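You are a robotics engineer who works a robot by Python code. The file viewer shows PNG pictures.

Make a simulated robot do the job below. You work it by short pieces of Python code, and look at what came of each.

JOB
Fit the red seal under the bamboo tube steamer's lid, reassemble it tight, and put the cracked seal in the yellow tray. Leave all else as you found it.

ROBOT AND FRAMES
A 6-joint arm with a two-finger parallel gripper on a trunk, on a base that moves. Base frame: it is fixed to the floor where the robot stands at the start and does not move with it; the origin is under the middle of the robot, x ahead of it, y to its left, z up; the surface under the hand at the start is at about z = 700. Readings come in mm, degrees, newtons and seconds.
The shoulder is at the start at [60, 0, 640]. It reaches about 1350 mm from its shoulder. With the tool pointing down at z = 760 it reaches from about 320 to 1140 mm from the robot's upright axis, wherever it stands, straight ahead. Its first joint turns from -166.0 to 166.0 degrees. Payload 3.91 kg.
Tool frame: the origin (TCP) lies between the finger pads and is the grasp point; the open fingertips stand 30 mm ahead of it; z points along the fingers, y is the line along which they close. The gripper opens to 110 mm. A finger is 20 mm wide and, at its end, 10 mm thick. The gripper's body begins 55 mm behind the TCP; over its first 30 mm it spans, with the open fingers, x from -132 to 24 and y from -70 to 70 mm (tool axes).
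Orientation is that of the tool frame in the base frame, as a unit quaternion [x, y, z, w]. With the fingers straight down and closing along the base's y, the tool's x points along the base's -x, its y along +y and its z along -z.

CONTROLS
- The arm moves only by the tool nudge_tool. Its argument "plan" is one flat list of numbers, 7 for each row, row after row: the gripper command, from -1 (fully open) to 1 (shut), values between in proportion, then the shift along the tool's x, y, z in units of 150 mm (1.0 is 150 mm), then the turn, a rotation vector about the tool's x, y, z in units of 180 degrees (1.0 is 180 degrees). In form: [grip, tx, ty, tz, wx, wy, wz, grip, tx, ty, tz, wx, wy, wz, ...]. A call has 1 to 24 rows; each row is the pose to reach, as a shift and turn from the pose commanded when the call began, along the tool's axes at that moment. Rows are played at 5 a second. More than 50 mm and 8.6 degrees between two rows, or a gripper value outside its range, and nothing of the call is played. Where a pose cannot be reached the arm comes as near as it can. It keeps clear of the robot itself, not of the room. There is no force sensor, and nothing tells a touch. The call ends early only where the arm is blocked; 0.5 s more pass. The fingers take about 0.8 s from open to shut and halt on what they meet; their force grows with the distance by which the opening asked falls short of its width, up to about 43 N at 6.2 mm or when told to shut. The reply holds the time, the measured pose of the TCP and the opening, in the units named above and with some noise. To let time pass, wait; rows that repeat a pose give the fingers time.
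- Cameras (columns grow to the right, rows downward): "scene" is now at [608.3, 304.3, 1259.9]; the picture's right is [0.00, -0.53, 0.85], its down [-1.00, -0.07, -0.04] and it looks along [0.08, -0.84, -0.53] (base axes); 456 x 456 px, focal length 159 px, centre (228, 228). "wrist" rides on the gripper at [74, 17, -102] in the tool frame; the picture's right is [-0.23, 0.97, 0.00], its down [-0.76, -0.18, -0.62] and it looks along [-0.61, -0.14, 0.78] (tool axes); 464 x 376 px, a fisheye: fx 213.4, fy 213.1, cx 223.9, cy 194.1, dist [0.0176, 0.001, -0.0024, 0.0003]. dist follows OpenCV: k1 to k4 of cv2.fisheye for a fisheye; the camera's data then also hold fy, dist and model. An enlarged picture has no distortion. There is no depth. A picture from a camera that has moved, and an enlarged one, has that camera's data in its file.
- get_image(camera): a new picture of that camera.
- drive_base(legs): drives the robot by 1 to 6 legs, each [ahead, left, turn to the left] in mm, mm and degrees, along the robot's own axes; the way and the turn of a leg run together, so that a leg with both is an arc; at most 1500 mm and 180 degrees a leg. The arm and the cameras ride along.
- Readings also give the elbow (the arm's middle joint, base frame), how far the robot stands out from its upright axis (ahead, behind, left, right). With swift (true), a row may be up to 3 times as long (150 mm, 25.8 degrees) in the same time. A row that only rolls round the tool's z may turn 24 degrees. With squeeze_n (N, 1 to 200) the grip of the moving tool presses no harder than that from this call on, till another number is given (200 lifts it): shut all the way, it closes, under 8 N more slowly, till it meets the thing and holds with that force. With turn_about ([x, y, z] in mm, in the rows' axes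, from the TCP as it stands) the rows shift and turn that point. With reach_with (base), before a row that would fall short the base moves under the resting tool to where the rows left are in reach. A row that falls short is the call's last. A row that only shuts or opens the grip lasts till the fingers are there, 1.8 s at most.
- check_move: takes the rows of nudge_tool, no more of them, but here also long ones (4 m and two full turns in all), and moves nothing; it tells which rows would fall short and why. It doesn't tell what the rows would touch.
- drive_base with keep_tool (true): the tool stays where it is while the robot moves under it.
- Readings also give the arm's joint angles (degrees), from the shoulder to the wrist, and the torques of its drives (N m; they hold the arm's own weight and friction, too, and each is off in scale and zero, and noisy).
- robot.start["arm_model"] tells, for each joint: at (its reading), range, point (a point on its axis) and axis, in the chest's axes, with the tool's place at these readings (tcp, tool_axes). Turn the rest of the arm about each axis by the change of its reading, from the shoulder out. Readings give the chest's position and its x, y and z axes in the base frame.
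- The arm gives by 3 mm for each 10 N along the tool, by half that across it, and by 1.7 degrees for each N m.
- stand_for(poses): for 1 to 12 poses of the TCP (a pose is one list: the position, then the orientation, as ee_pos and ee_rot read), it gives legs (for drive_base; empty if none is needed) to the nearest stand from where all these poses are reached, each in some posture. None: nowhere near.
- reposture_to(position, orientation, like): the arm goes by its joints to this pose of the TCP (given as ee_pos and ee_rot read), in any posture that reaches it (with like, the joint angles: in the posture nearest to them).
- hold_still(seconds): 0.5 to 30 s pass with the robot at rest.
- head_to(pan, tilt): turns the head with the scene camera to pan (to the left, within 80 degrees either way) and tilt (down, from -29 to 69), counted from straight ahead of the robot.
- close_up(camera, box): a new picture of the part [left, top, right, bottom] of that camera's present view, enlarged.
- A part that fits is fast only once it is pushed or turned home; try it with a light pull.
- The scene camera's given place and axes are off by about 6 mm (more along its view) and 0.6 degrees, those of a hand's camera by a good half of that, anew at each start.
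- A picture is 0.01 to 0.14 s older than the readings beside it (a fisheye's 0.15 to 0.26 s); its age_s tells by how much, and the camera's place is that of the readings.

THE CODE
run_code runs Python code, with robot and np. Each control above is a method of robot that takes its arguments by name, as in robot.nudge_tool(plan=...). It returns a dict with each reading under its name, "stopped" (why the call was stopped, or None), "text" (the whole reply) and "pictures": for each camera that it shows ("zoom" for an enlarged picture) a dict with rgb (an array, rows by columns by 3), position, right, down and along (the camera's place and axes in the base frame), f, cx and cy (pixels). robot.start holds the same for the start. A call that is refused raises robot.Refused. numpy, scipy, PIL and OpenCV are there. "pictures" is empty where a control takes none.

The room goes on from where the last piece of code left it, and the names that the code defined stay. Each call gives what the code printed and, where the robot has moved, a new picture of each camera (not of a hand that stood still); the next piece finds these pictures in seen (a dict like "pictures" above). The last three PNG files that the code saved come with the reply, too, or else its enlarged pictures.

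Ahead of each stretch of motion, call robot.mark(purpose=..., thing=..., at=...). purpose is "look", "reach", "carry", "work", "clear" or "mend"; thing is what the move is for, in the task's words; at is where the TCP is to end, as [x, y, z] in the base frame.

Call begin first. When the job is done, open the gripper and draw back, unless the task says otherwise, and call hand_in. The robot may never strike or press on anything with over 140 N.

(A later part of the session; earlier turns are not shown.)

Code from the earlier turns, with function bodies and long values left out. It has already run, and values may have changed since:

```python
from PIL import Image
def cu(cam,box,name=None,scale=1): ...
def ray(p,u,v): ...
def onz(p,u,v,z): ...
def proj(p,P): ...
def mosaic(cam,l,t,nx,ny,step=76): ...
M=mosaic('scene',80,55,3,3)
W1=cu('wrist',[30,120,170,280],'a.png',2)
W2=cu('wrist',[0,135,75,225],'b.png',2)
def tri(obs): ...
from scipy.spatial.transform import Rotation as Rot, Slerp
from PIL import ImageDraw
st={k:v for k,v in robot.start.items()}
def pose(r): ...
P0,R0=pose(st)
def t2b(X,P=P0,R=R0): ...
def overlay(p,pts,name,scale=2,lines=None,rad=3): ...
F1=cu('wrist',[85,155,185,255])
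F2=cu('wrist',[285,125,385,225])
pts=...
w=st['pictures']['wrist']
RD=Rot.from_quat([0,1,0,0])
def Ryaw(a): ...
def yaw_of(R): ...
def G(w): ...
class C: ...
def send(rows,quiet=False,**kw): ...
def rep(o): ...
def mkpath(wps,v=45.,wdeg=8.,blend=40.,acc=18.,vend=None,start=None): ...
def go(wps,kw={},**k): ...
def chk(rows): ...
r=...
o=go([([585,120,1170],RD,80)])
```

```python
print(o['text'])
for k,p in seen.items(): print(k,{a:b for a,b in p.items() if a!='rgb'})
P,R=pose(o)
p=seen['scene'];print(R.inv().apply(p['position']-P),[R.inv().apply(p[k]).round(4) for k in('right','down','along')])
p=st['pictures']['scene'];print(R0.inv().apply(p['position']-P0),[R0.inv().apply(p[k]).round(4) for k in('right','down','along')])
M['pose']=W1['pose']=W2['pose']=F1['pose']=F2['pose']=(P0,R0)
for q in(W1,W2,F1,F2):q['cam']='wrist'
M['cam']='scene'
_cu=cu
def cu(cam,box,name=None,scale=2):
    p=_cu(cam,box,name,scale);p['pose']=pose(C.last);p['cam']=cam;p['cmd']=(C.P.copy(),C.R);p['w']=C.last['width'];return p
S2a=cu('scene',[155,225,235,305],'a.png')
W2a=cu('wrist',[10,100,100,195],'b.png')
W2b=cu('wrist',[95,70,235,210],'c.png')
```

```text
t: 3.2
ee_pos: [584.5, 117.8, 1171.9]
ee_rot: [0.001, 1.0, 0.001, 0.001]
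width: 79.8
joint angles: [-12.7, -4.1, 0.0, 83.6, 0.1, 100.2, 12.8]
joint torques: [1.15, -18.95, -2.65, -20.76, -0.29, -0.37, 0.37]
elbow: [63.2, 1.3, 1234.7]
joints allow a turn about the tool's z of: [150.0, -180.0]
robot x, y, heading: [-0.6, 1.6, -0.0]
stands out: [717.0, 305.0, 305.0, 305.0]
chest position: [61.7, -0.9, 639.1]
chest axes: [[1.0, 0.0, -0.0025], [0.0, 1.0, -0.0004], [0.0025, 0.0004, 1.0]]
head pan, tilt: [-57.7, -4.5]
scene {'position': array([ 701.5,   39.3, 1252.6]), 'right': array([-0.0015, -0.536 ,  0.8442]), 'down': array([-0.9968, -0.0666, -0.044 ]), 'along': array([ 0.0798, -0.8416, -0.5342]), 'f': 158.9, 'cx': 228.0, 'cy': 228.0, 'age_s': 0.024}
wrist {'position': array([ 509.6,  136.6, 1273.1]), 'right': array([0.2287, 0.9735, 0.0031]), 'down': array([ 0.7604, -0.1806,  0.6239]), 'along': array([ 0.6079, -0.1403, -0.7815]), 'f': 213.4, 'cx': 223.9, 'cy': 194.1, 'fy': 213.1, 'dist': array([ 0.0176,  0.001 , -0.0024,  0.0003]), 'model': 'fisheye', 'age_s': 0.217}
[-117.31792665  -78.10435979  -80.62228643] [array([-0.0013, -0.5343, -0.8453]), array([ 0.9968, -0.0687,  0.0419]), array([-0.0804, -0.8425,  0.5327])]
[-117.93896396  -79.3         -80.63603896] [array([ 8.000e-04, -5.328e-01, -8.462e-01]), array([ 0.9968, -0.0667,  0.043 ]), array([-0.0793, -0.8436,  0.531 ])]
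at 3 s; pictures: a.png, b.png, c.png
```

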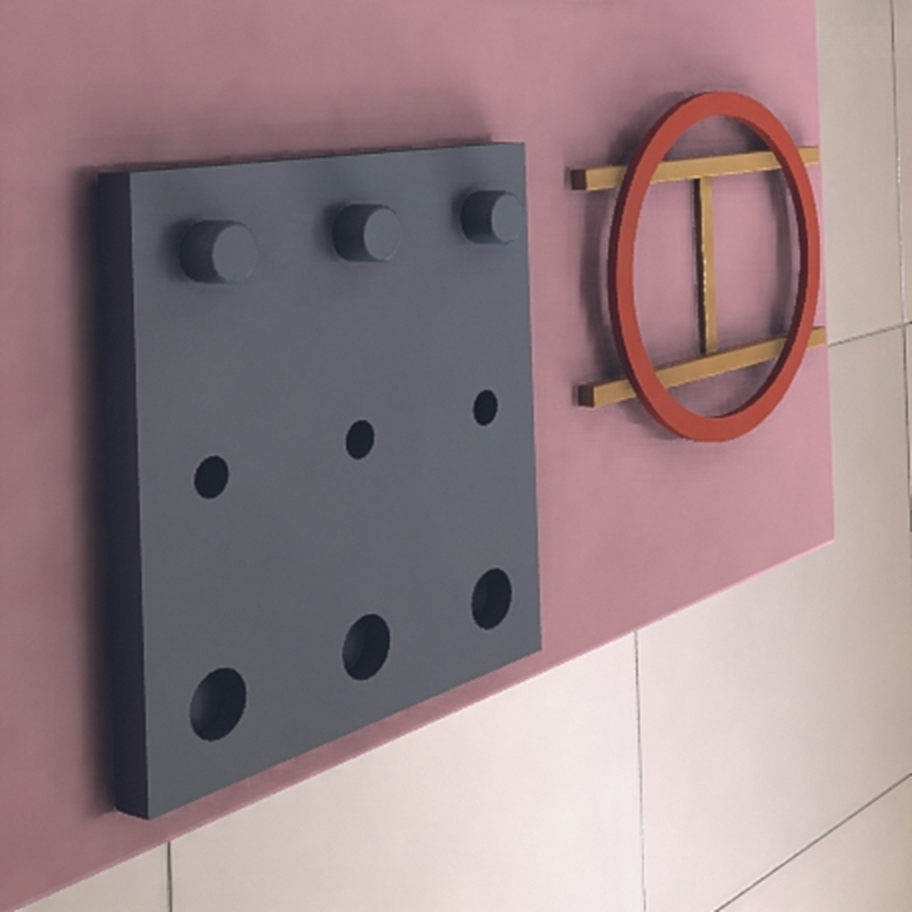

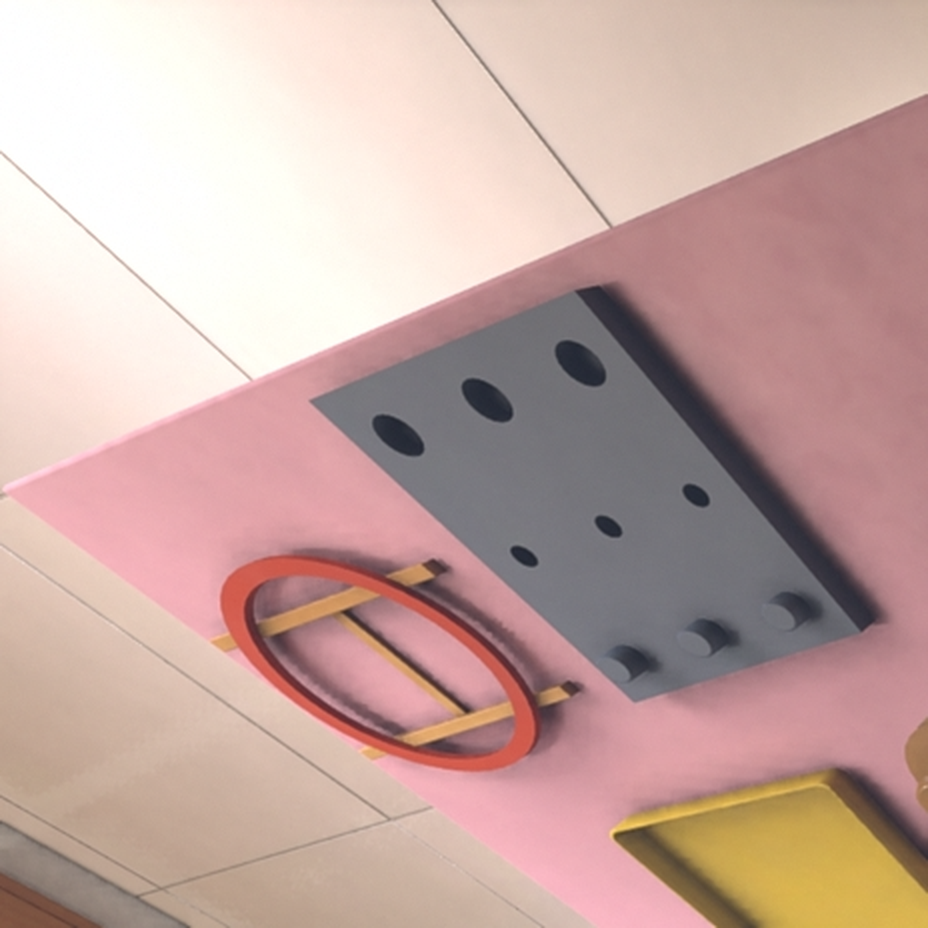

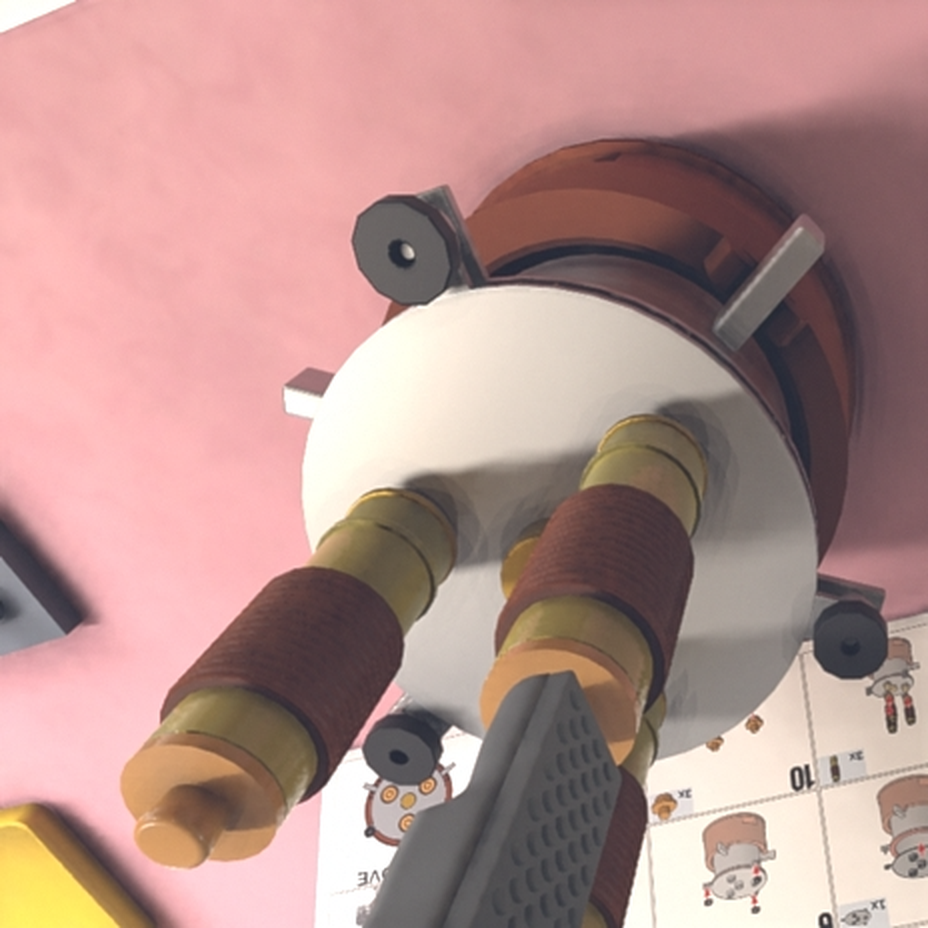

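```python
def Rc(p): return np.array([p['right'],p['down'],p['along']]).T
for a,b in[(st['pictures']['scene'],st['pictures']['wrist']),(seen['scene'],seen['wrist'])]:
    print(Rc(b).T@(a['position']-b['position']),np.degrees(Rot.from_matrix(Rc(b).T@Rc(a)).as_rotvec()))
S2b=cu('scene',[0,190,150,340]); S2c=cu('scene',[60,205,140,285]); S2d=cu('scene',[160,155,240,235])
F3=cu('wrist',[110,145,190,225]);F4=cu('wrist',[260,125,340,205])
robot.mark(purpose='look',thing='bamboo tube',at=[585,120,1170])
o=robot.head_to(pan=0,tilt=40);C.last=o
print(o['text'])
p=robot.get_image(camera='scene')['pictures']['scene']
P,R=pose(o);print(R.inv().apply(p['position']-P),[R.inv().apply(p[k]).round(4) for k in('right','down','along')])
p=robot.get_image(camera='wrist')['pictures']['wrist'];print({a:b for a,b in p.items() if a!='rgb'})
```

```text
[-50.46094 148.99222 147.38314] [-63.19936213 -31.17479627 130.9847034 ]
[-50.89757 150.70319 146.32795] [-63.18924967 -31.08246059 130.96180228]
t: 4.7
ee_pos: [584.6, 117.9, 1171.8]
ee_rot: [0.001, 1.0, 0.001, 0.001]
width: 79.8
joint angles: [-12.7, -4.1, 0.0, 83.6, 0.1, 100.2, 12.8]
joint torques: [1.06, -18.96, -2.59, -20.91, -0.28, -0.35, 0.42]
elbow: [63.2, 1.3, 1234.7]
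robot x, y, heading: [-0.6, 1.6, -0.0]
stands out: [694.0, 305.0, 305.0, 305.0]
chest position: [61.7, -0.9, 639.1]
chest axes: [[1.0, 0.0, -0.0026], [0.0, 1.0, -0.0004], [0.0026, 0.0004, 1.0]]
head pan, tilt: [-12.0, 30.7]
cut short: leg 1
[-57.21313426 -18.91056317 -37.52369743] [array([-0.0021, -0.9783, -0.2073]), array([ 0.8596,  0.1042, -0.5003]), array([ 0.511 , -0.1792,  0.8407])]
{'position': array([ 509.7,  136.6, 1273. ]), 'right': array([0.2287, 0.9735, 0.0031]), 'down': array([ 0.7606, -0.1806,  0.6236]), 'along': array([ 0.6076, -0.1402, -0.7818]), 'f': 213.4, 'cx': 223.9, 'cy': 194.1, 'fy': 213.1, 'dist': array([ 0.0176,  0.001 , -0.0024,  0.0003]), 'model': 'fisheye', 'age_s': 0.218}
at 5 s; pictures: scene, wrist, 033_zoom.png, 034_zoom.png, 035_zoom.png
```

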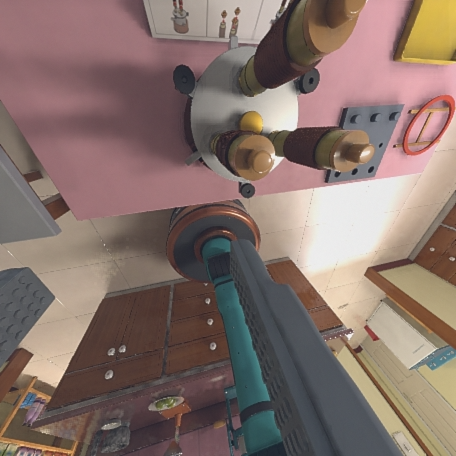

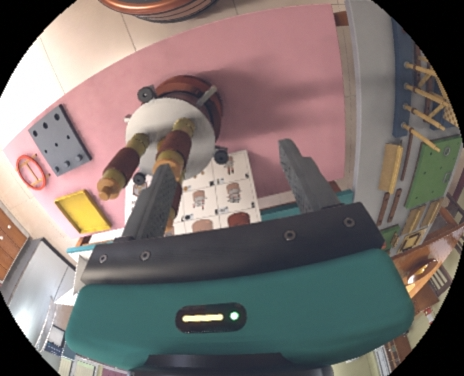

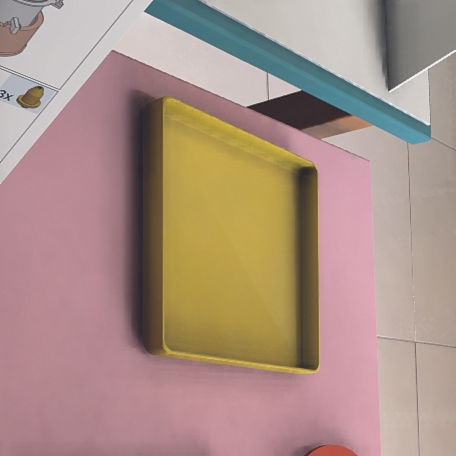

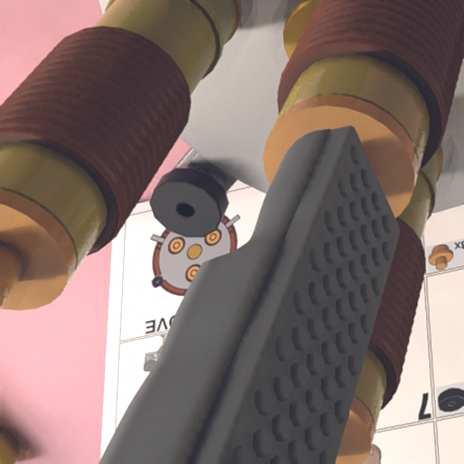

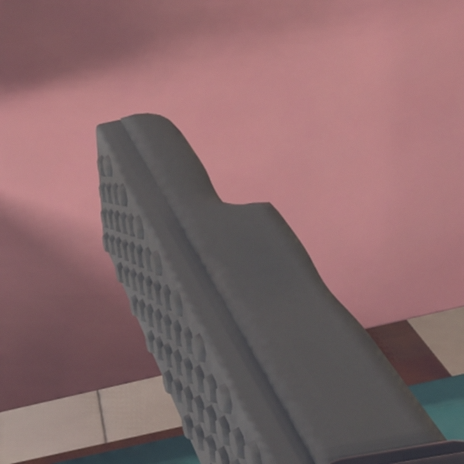

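```python
S3a=cu('scene',[165,50,325,210],'a.png')
S3b=cu('scene',[320,75,456,211],'b.png')
Image.fromarray(S2b['rgb']).resize((912,912),Image.LANCZOS).save('c.png')
S3c=cu('scene',[220,130,296,206]);S3d=cu('scene',[320,110,396,186])
```

```text
at 5 s; pictures: a.png, b.png, c.png
```

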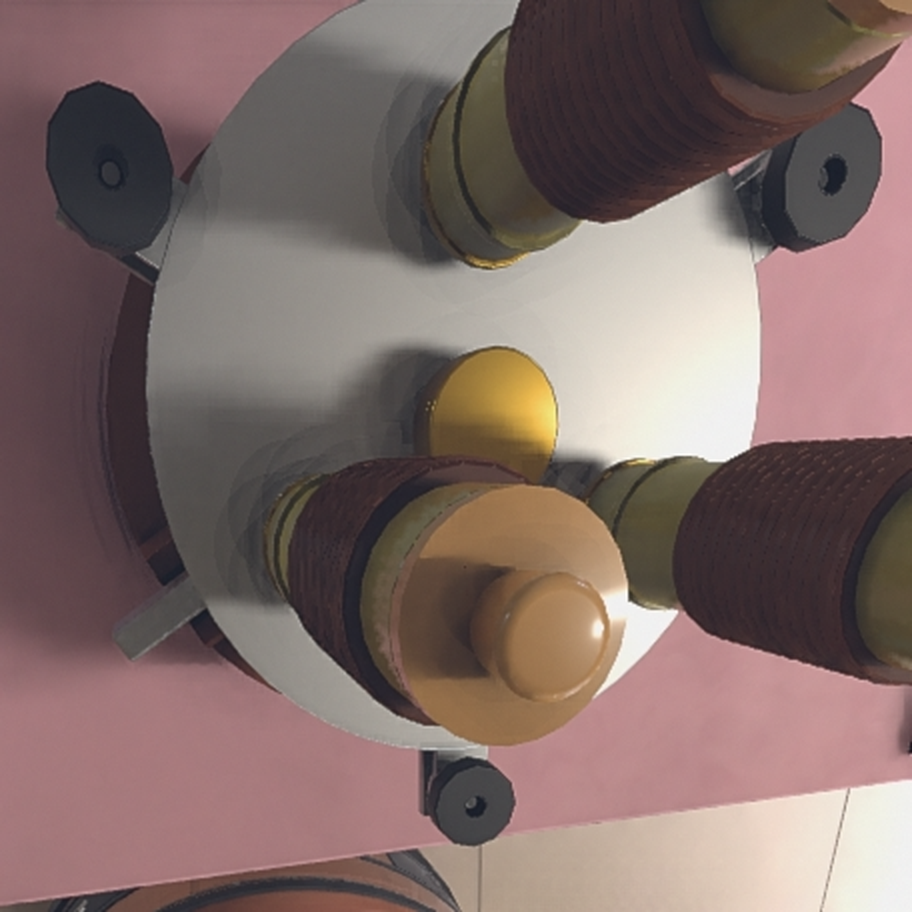

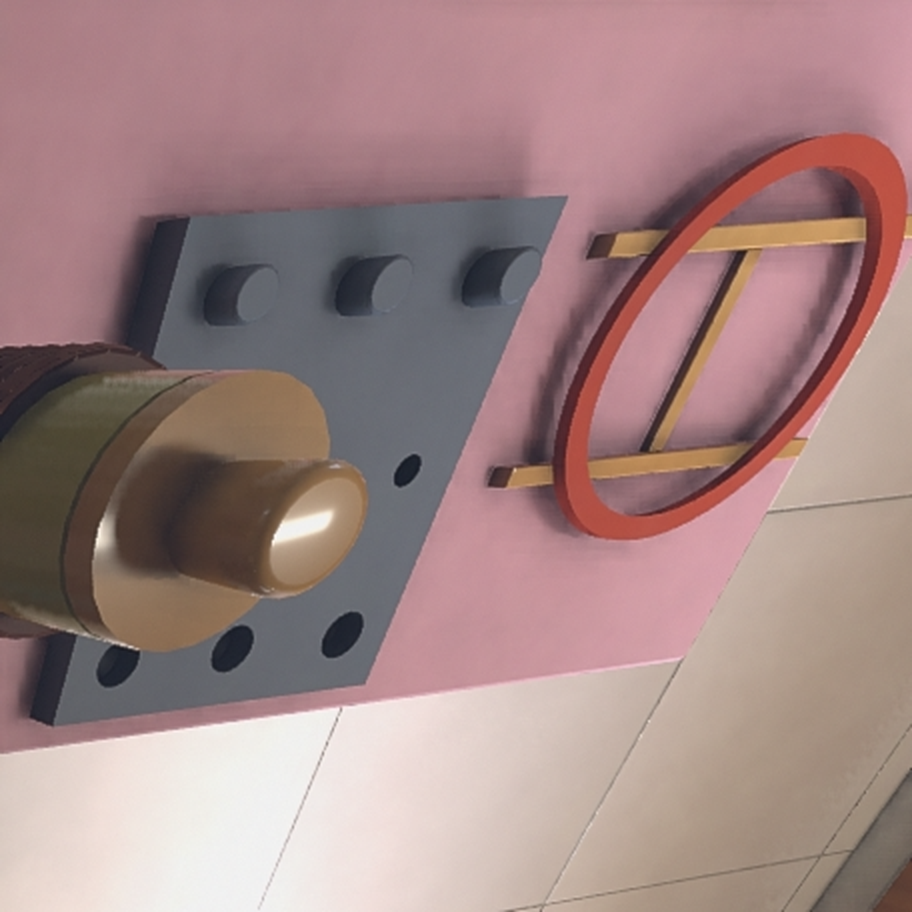

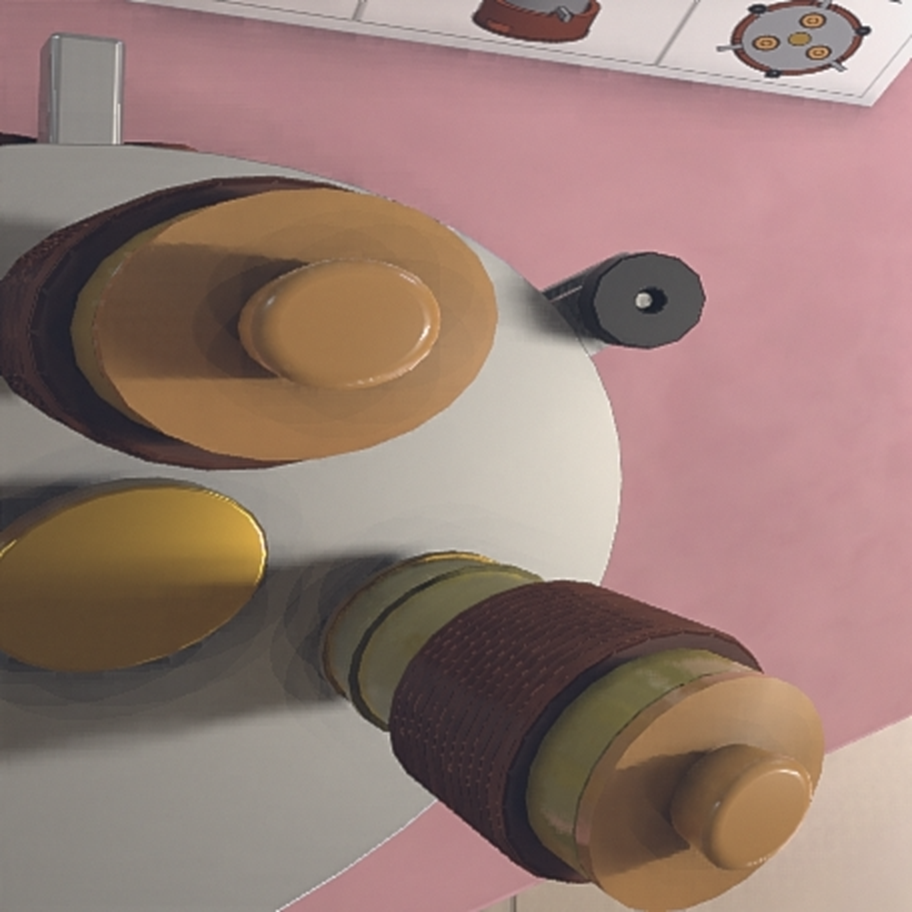

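```python
from scipy.optimize import least_squares
WN_t=np.array([74.,17.3,-102.]);WN_R=Rot.concatenate([R0.inv()*Rot.from_matrix(Rc(st['pictures']['wrist'])),pose(o)[1].inv()*Rot.from_matrix(Rc(seen['wrist']))]).mean()
STOPS={};OBS=[];FOBS=[];SCN={}
def addstop(i,meas,wp,cmd=None):
    P,R=meas;Rw=Rot.from_matrix(Rc(wp))*WN_R.inv();Rm=Rot.concatenate([R,Rw]).mean()
    Pw=np.array(wp['position'])-Rm.apply(WN_t)
    STOPS[i]=dict(P=(P+Pw)/2,R=Rm,cmd=cmd)
addstop(0,(P0,R0),st['pictures']['wrist'],(P0,R0));addstop(1,pose(o),seen['wrist'],(C.P.copy(),C.R))
def tag(p,i,cfg=None):
    p['stop']=i
    if p['cam']=='scene':
        p['cfg']=cfg
        if cfg not in SCN: SCN[cfg]=(STOPS[i]['R'].inv().apply(p['position']-STOPS[i]['P']),STOPS[i]['R'].inv()*Rot.from_matrix(Rc(p)))
for p in(M,W1,W2,F1,F2):tag(p,0,'h0')
for p in(S2a,S2b,S2c,S2d,W2a,W2b,F3,F4):tag(p,1,'h0')
for p in(S3a,S3b,S3c,S3d):tag(p,1,'h1')
def ob(p,sc,sig=1.5,**k):
    for n,(u,v) in k.items(): OBS.append((p,n,u/sc,v/sc,sig/sc))
ob(M,1,1.0,h1=(793,1210),h2=(838,1199),h3=(876,1189),cnr=(892,1214),cnl=(774,1247),N1=(617,1251),N2=(428.5,871.5),kA=(856,1071),kC=(981,1069),kB=(920,858),cfl=(766,1004),cfr=(885.4,1009))
ob(W2,2,h1=(501,360),h2=(416,389),h3=(335,418),s1=(627,467),s2=(546,492),s3=(468,518),cnl=(490,301),cnr=(249,389),cfl=(809,582),cfr=(595,643))
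ob(W1,2,N1=(397,322),h1=(92,243),s1=(197,332),s2=(130,353),s3=(66,374),cfl=(347,424));ob(W1,2,3,kA=(373,668),kC=(190,705),kB=(430,781))
ob(S2a,2,h1=(218,704),h2=(366,646),h3=(491,598),s1=(211,477),s2=(360,439),s3=(485,407),cnl=(149,819),cnr=(542,649),cfl=(130,172),cfr=(525,142),p1=(234,252),p2=(381,233),p3=(504,217))
ob(W2a,2,h1=(581,362),h2=(487,400),h3=(398,435),s1=(696,495),s2=(608,526),s3=(524,556),cnl=(577,290),cnr=(310,401),cfl=(860,631),cfr=(636,702),p1=(780,614),p2=(696,641),p3=(617,667))
ob(W2b,2,N1=(401,253),N2=(850,646),N3=(398,757));ob(W2b,2,3,kC=(171,841))
ob(S2b,2,N3=(652,299));ob(S2b,2,3,kB=(349,322),kC=(762,813))
ob(S3a,2,N1=(475,805),N2=(112,173),N3=(832,176));ob(S3a,2,3,kA=(551,637))
ob(S3b,2,h2=(232,648),h3=(342,634),s3=(407,470),cnl=(54,725),cnr=(366,684),cfl=(190,218),cfr=(568,196),p1=(258,293),p2=(392,284),p3=(521,276));ob(S3b,2,3,kC=(317,528))
FOBS+=[(F1,110,1,-1,330,81.5),(F1,110,-1,-1,369.5,159),(F2,110,1,1,53.5,118),(F2,110,-1,1,53.5,201),(F3,80,1,-1,352,127),(F3,80,-1,-1,400,228),(F4,80,1,1,97,125),(F4,80,-1,1,103,248)]
CAL=dict(wrist=np.zeros(6),scene=np.zeros(6),cfg={},stop={},fin=np.array([9.5,30.,0.]),pts={})
def mount(p,cal=None):
    cal=cal or CAL
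    if p['cam']=='wrist': t,R=WN_t,WN_R;e=cal['wrist']
    else: t,R=SCN[p['cfg']];e=cal['scene']+cal['cfg'].get(p['cfg'],np.zeros(6))
    return t+R.apply(e[:3]),R*Rot.from_rotvec(np.radians(e[3:]))
def tcp(i,cal=None):
    cal=cal or CAL;s=STOPS[i];e=cal['stop'].get(i,np.zeros(6))
    return s['P']+e[:3],Rot.from_rotvec(np.radians(e[3:]))*s['R']
def fix(p,cal=None,tool=False):
    t,R=mount(p,cal)
    if not tool:
        P,RR=tcp(p['stop'],cal);t=P+RR.apply(t);R=RR*R
    m=R.as_matrix();q=dict(p);q.update(position=t,right=m[:,0],down=m[:,1],along=m[:,2]);return q
SAMEZ=[['h1','h2','h3','s1','s2','s3','cnl','cnr','cfl','cfr'],['p1','p2','p3'],['kA','kB','kC'],['N1','N2','N3']]
def BA(verbose=True):
    names=sorted({o[1] for o in OBS});names=[n for n in names if sum(o[1]==n for o in OBS)>1]
    obs=[o for o in OBS if o[1] in names];stops=sorted({o[0]['stop'] for o in obs});cfgs=sorted({o[0]['cfg'] for o in obs if o[0]['cam']=='scene'})
    pics={}
    for o_ in obs: pics.setdefault(id(o_[0]),[]).append(o_)
    X0=[CAL['pts'][n] if n in CAL['pts'] else tri([(fix(o[0]),o[2],o[3]) for o in obs if o[1]==n])[0] for n in names]
    x0=np.concatenate([CAL['wrist'],CAL['scene'],CAL['fin'],*[CAL['cfg'].get(c,np.zeros(6)) for c in cfgs],*[CAL['stop'].get(s,np.zeros(6)) for s in stops],*X0])
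    def un(x):
        c=dict(wrist=x[:6],scene=x[6:12],fin=x[12:15],cfg={},stop={},pts={});k=15
        for a in cfgs:c['cfg'][a]=x[k:k+6];k+=6
        for a in stops:c['stop'][a]=x[k:k+6];k+=6
        for a in names:c['pts'][a]=x[k:k+3];k+=3
        return c
    def res(x):
        c=un(x);r=[]
        for L in pics.values():
            q=proj(fix(L[0][0],c),[c['pts'][o[1]] for o in L]);r.append(((q-[o[2:4] for o in L])/np.array([[o[4]] for o in L])).ravel())
        for p,w,sx,sy,u,v in FOBS: r.append((proj(fix(p,c,True),[sx*c['fin'][0],sy*(w/2+c['fin'][2]),c['fin'][1]])[0]-[u,v])/2.5)
        r+=[c['wrist']/[3,3,4,.35,.35,.35],c['scene']/[5,5,8,.6,.6,.6],(c['fin']-[9.5,30,0])/[.7,.5,.5]]
        r+=[c['cfg'][a]/[1,1,1,.15,.15,.15] for a in cfgs]+[c['stop'][a]/[.6,.6,.6,.08,.08,.08] for a in stops]
        for g in SAMEZ:
            z=np.array([c['pts'][n][2] for n in g if n in c['pts']])
            if len(z):r.append((z-z.mean())/.3)
        return np.concatenate(r)
    s=least_squares(res,x0,loss='soft_l1',f_scale=2.);c=un(s.x)
    for k in('cfg','stop','pts'):CAL[k].update(c[k])
    for k in('wrist','scene','fin'):CAL[k]=c[k]
    sd=un(np.sqrt(np.diag(np.linalg.inv(s.jac.T@s.jac))))
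    print('cost',s.cost,'n',len(s.fun),'wrist',c['wrist'].round(2),'sd',sd['wrist'].round(2),'\nscene',c['scene'].round(2),'fin',c['fin'].round(2))
    if verbose:
        for n in names:print(n,c['pts'][n].round(1),sd['pts'][n].round(1))
        for a in stops:print('stop',a,c['stop'][a].round(2),'true-cmd',(tcp(a)[0]-STOPS[a]['cmd'][0]).round(1),np.degrees((tcp(a)[1]*STOPS[a]['cmd'][1].inv()).as_rotvec()).round(2))
    k=0
    for L in pics.values():
        for o_ in L:
            e=s.fun[k:k+2];k+=2
            if np.abs(e).max()>3:print('big',o_[0]['cam'],o_[0]['stop'],o_[1],e.round(1))
    print('finger res',s.fun[k:k+2*len(FOBS)].round(1))
BA()
```

```text
cost 38.74334398275676 n 232 wrist [-2.04 -0.53 -4.53 -0.22  0.49  0.03] sd [0.5  0.63 1.39 0.17 0.16 0.13] 
scene [ 3.21 -0.2   7.87 -0.19  0.32  0.08] fin [ 9.82 29.69  0.52]
N1 [544.5  -6.7 925.8] [1.3 1.3 2. ]
N2 [696.5  89.5 925.9] [1.5 1.1 2. ]
N3 [704.2 -91.6 925.8] [1.6 1.6 2. ]
cfl [ 702.9 -370.6  713.8] [2.3 3.5 3.3]
cfr [ 716.  -572.2  713.9] [2.7 4.9 3.3]
cnl [ 483.4 -384.2  713.8] [2.2 3.5 3.3]
cnr [ 495.7 -585.7  713.8] [2.5 4.8 3.3]
h1 [ 514.4 -412.9  713.8] [2.2 3.6 3.3]
h2 [ 518.9 -483.6  713.8] [2.3 4.1 3.3]
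h3 [ 523.4 -554.1  713.8] [2.4 4.6 3.3]
kA [ 620.3   42.2 1086.5] [1.2 1.1 1.7]
kB [ 6.9990e+02 -4.0000e-01  1.0863e+03] [1.4 1.2 1.7]
kC [ 624.   -49.  1086.4] [1.3 1.3 1.7]
p1 [ 675.  -402.   730.4] [2.3 3.7 3.5]
p2 [ 679.5 -472.2  730.4] [2.4 4.2 3.5]
p3 [ 684.1 -542.1  730.4] [2.5 4.7 3.5]
s1 [ 594.7 -408.   713.9] [2.2 3.6 3.3]
s2 [ 599.1 -478.9  713.8] [2.3 4.1 3.3]
s3 [ 603.7 -549.4  713.9] [2.4 4.6 3.3]
stop 0 [-0.07  0.11 -0.11  0.05  0.06 -0.05] true-cmd [0.2 0.1 0.2] [ 0.02  0.03 -0.06]
stop 1 [ 0.07 -0.11  0.11 -0.04 -0.07  0.05] true-cmd [-0.7 -1.4  1.5] [ 0.1  -0.15 -0.06]
finger res [-0.  -0.3  0.2 -0.7 -0.2  0.1 -0.4 -0.3  0.  -0.6  0.1  1.6 -0.4  0.6
  0.3 -1.1]
at 5 s; pictures: none, as the robot has not moved
```

```python
def circ(c,r,z,n=72): 
    a=np.linspace(0,2*np.pi,n+1);return np.stack([c[0]+r*np.cos(a),c[1]+r*np.sin(a),np.full(n+1,z)],1)
def overlay(p,pts,name,scale=2,lines=None,rad=3,crop=None):
    im=Image.fromarray(p['rgb']).resize((int(p['rgb'].shape[1]*scale),int(p['rgb'].shape[0]*scale)),Image.LANCZOS);d=ImageDraw.Draw(im)
    if pts is not None and len(pts):
        for u,v in proj(p,pts)*scale-.5: d.ellipse([u-rad,v-rad,u+rad,v+rad],outline=(0,255,0))
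    for L in (lines or []):
        q=proj(p,L)*scale-.5; d.line([tuple(x) for x in q],fill=(0,255,255))
    if crop: im=im.crop(crop)
    im.save(name)
def oncyl(p,u,v,c,r):
    d=ray(p,u,v);o=p['position'];a=d[:2]@d[:2];b=2*d[:2]@(o[:2]-c[:2]);cc=(o[:2]-c[:2])@(o[:2]-c[:2])-r*r
    t=(-b-np.sqrt(max(b*b-4*a*cc,0)))/2/a;return o+t*d
pt=CAL['pts'];m=fix(M);kA=pt['kA'];CEN=(pt['N1']+pt['N2']+pt['N3'])/3
print(CEN,[np.linalg.norm((pt[n]-CEN)[:2]).round(1) for n in('N1','N2','N3','kA','kB','kC')])
for n,u,r in[('plugtop',791,17),('tubetop',779,17),('wraptop',727,20),('wrapbot',596,20),('node',534,17.5),('tubebot',497,17),('flange',492,17),('boss',484,13)]:
    print(n,oncyl(m,u,1072,kA,r).round(1))
L=[circ(kA,17,z) for z in(1062,1055,925)]+[circ(kA,20,z) for z in(1035,975)]+[circ(CEN,88,903)]+[circ(pt[n],15,z) for n in('N1','N2') for z in (926,912)]+[circ(CEN,16,930)]+[circ(CEN,112,697)]
overlay(m,None,'a.png',1.3,L,crop=(100,950,1400,1750))
overlay(fix(W2b),None,'b.png',2,L)
```

```text
[648.39417096  -2.94714786 925.82902739] [np.float64(104.0), np.float64(104.2), np.float64(104.8), np.float64(53.2), np.float64(51.6), np.float64(52.1)]
plugtop [ 619.6   59.2 1073.8]
tubetop [ 619.7   59.2 1069. ]
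wraptop [ 620.    62.2 1050. ]
wrapbot [621.2  62.2 988.3]
node [622.   59.6 951. ]
tubebot [622.5  59.1 927.9]
flange [622.6  59.1 924.8]
boss [622.9  55.  913.8]
at 5 s; pictures: a.png, b.png
```

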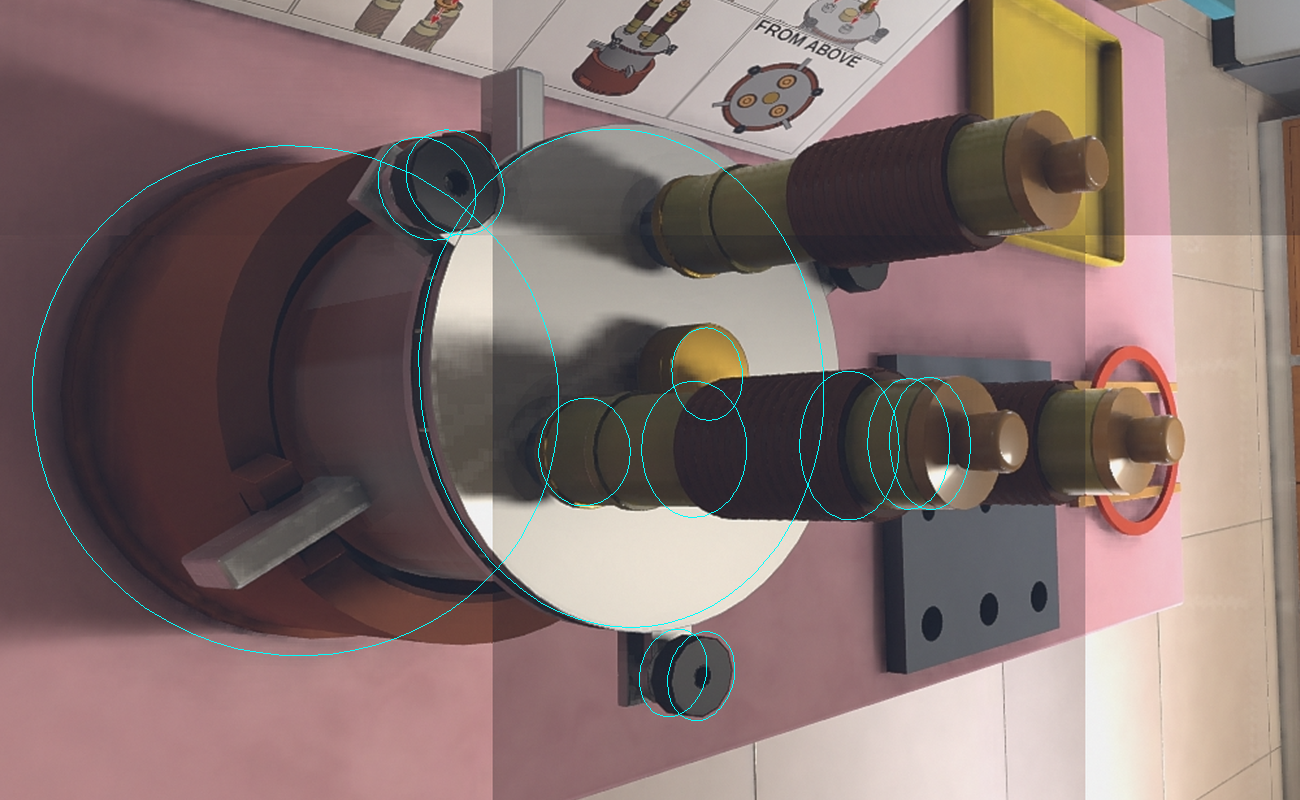

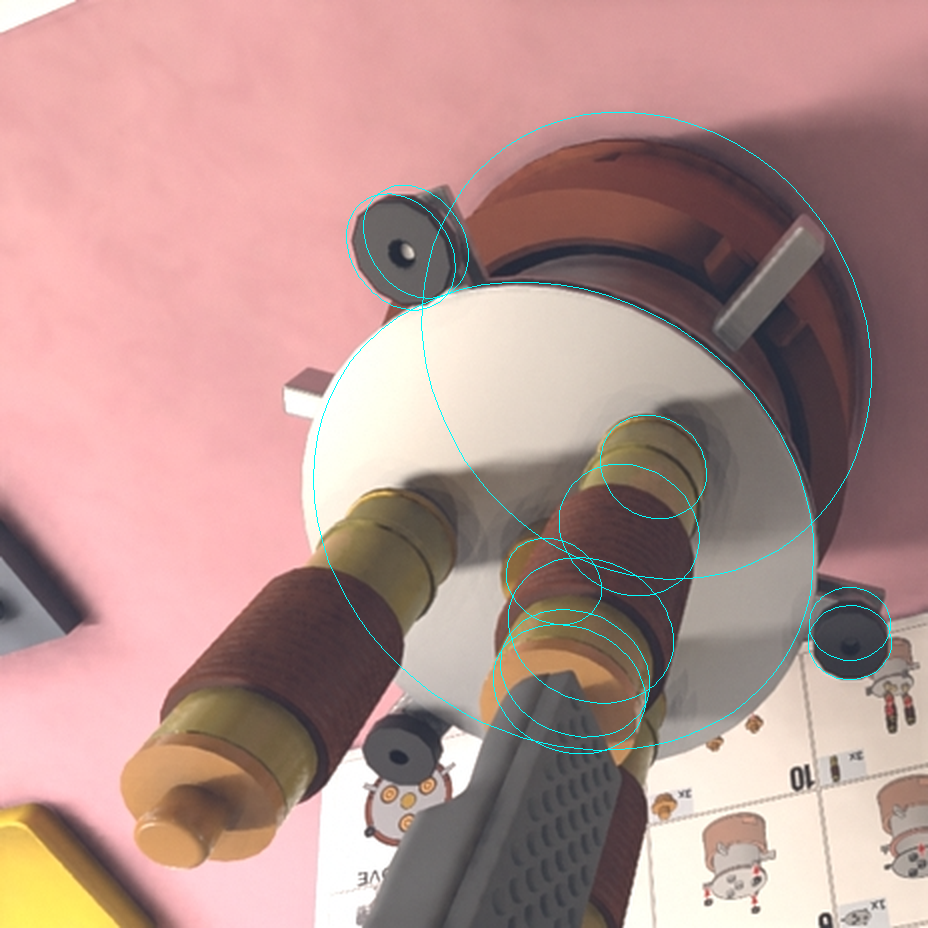

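```python
robot.mark(purpose='reach',thing='bamboo tube',at=[624,-49,1040])
o=robot.head_to(pan=-57.7,tilt=-4.5);print(o['head pan, tilt'],o['stopped'])
OFF=np.array([-0.5,-1.0,1.0])  # true minus commanded
tC=np.array([624,-49,1040.])
o=go([(tC+[0,0,115]-OFF,RD,70),(tC-OFF,RD,70,25)],blend=35)
def stop(cfg='h0'):
    i=max(STOPS)+1;w=robot.get_image(camera='wrist')['pictures']['wrist'];addstop(i,pose(C.last),w,(C.P.copy(),C.R));C.stop=i;C.cfg=cfg
    w.update(cam='wrist',stop=i);STOPS[i]['w']=w;return i
_cu2=cu
def cu(cam,box,name=None,scale=2):
    p=_cu2(cam,box,name,scale);tag(p,C.stop,C.cfg);return p
def look(cam,X,size,name=None,scale=2):
    """close-up centred on world point X"""
    p=robot.get_image(camera=cam)['pictures'][cam];p.update(cam=cam);tag(p,C.stop,C.cfg)
    u,v=proj(fix(p),X)[0];H,W=p['rgb'].shape[:2]
    u=float(np.clip(u,size/2,W-size/2));v=float(np.clip(v,size/2,H-size/2))
    return cu(cam,[u-size/2,v-size/2,u+size/2,v+size/2],name,scale)
stop()
W4=look('wrist',tC+[0,0,-20],170,'a.png')
S4=look('scene',pt['s2']+[40,0,0],90,'b.png')
W4b=look('wrist',pt['s2'],110,'c.png')
```

```text
[-57.7, -4.4] None
10 rows
t 8.8 pos [ 624.6  -50.3 1040.8] err [ 0.1 -2.3  1.8] rot err [ 0.11  0.   -0.11] yaw -0.1 w 70.3 q [5.1, -3.1, 0.0, 96.6, 0.1, 86.4, -5.1] tq [0.82, -21.01, -2.06, -21.64, -0.23, -0.52, 0.37]
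at 9 s; pictures: scene, wrist, a.png, b.png, c.png
```

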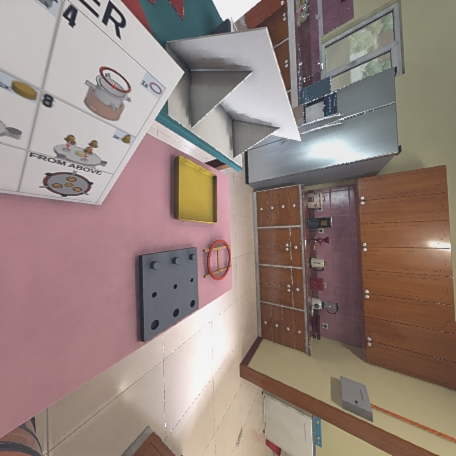

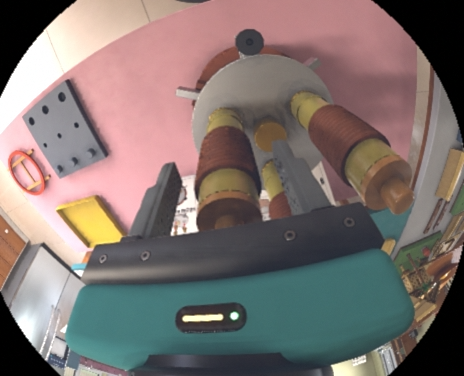

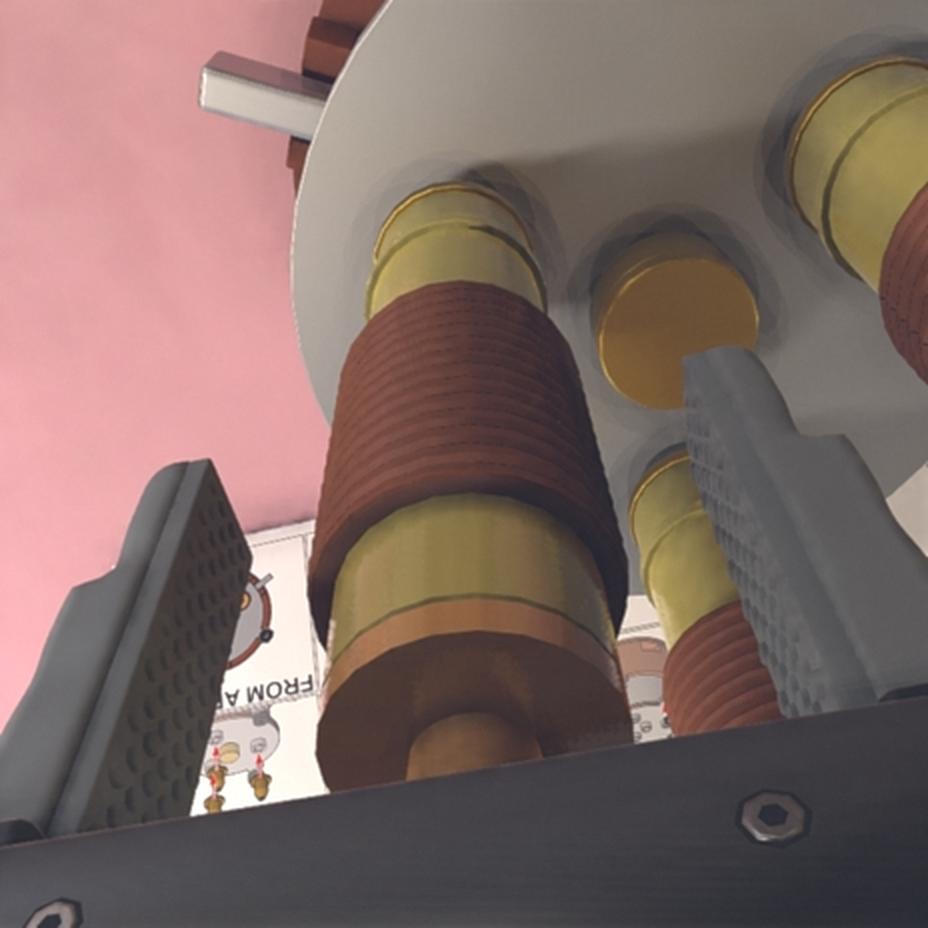

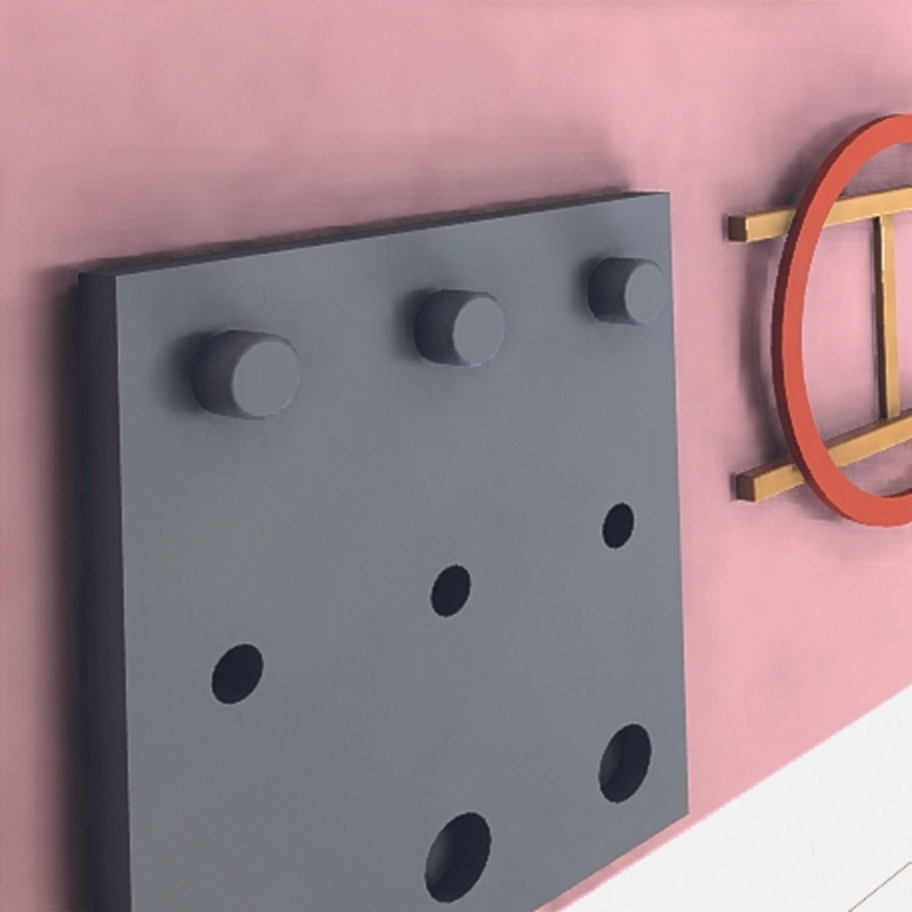

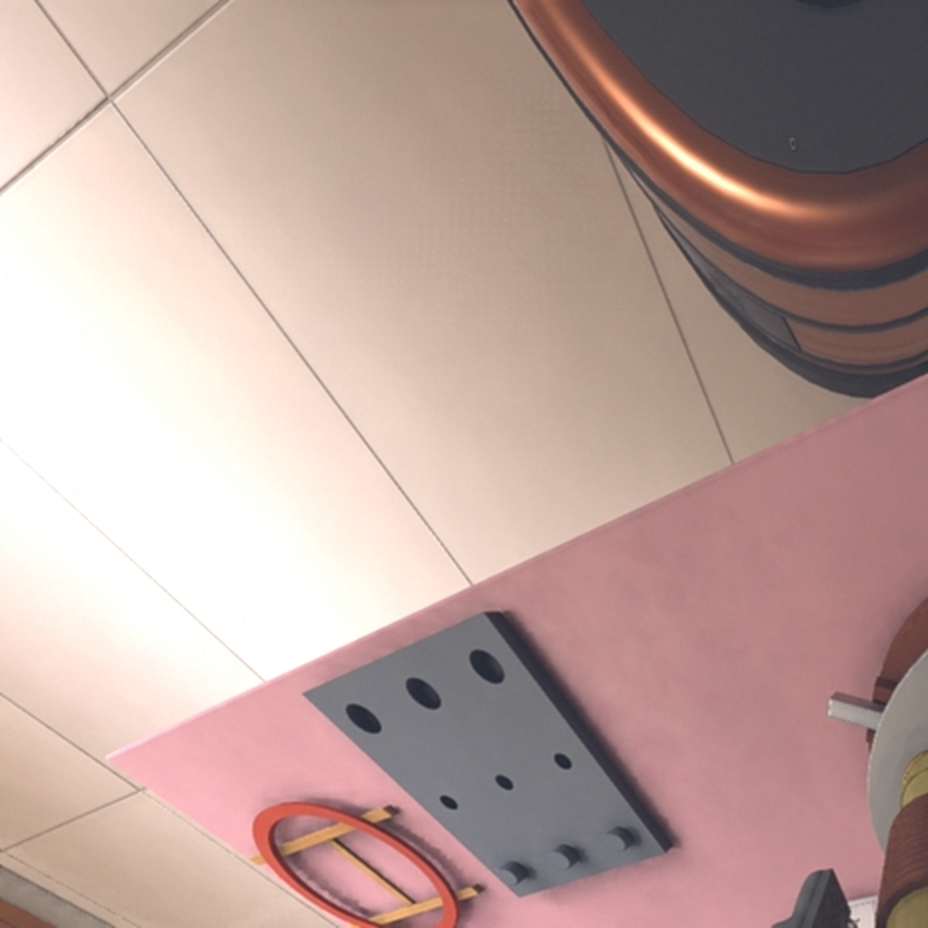

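```python
ob(S4,2,s1=(237,674),s2=(451,590),s3=(618,525),h2=(458,857),h3=(625,763),cfl=(116,276),cfr=(669,193),cnr=(689,812),p1=(265,376),p2=(478,329),p3=(644,292))
ob(W4b,2,h1=(486,666),h2=(423,693),h3=(363,718),s1=(562,761),s2=(504,782),s3=(448,802),cnl=(485,612),cnr=(304,693),cfl=(667,852),cfr=(520,897))
FOBS+=[(W4,70,1,-1,105,229.5),(W4,70,-1,-1,126.5,280),(W4,70,1,1,341,178.5)]
W4c=look('wrist',pt['N1'],65,'b.png');W4d=look('wrist',pt['kA'],80,'c.png')
L=[circ(pt['kC'],17,z) for z in(1074,1069,928)]+[circ(pt['kC'],20,z) for z in(1050,988)]+[circ(CEN,89,909)]+[circ(CEN,17,932)]
overlay(fix(W4),None,'a.png',2,L)
```

```text
at 9 s; pictures: b.png, c.png, a.png
```

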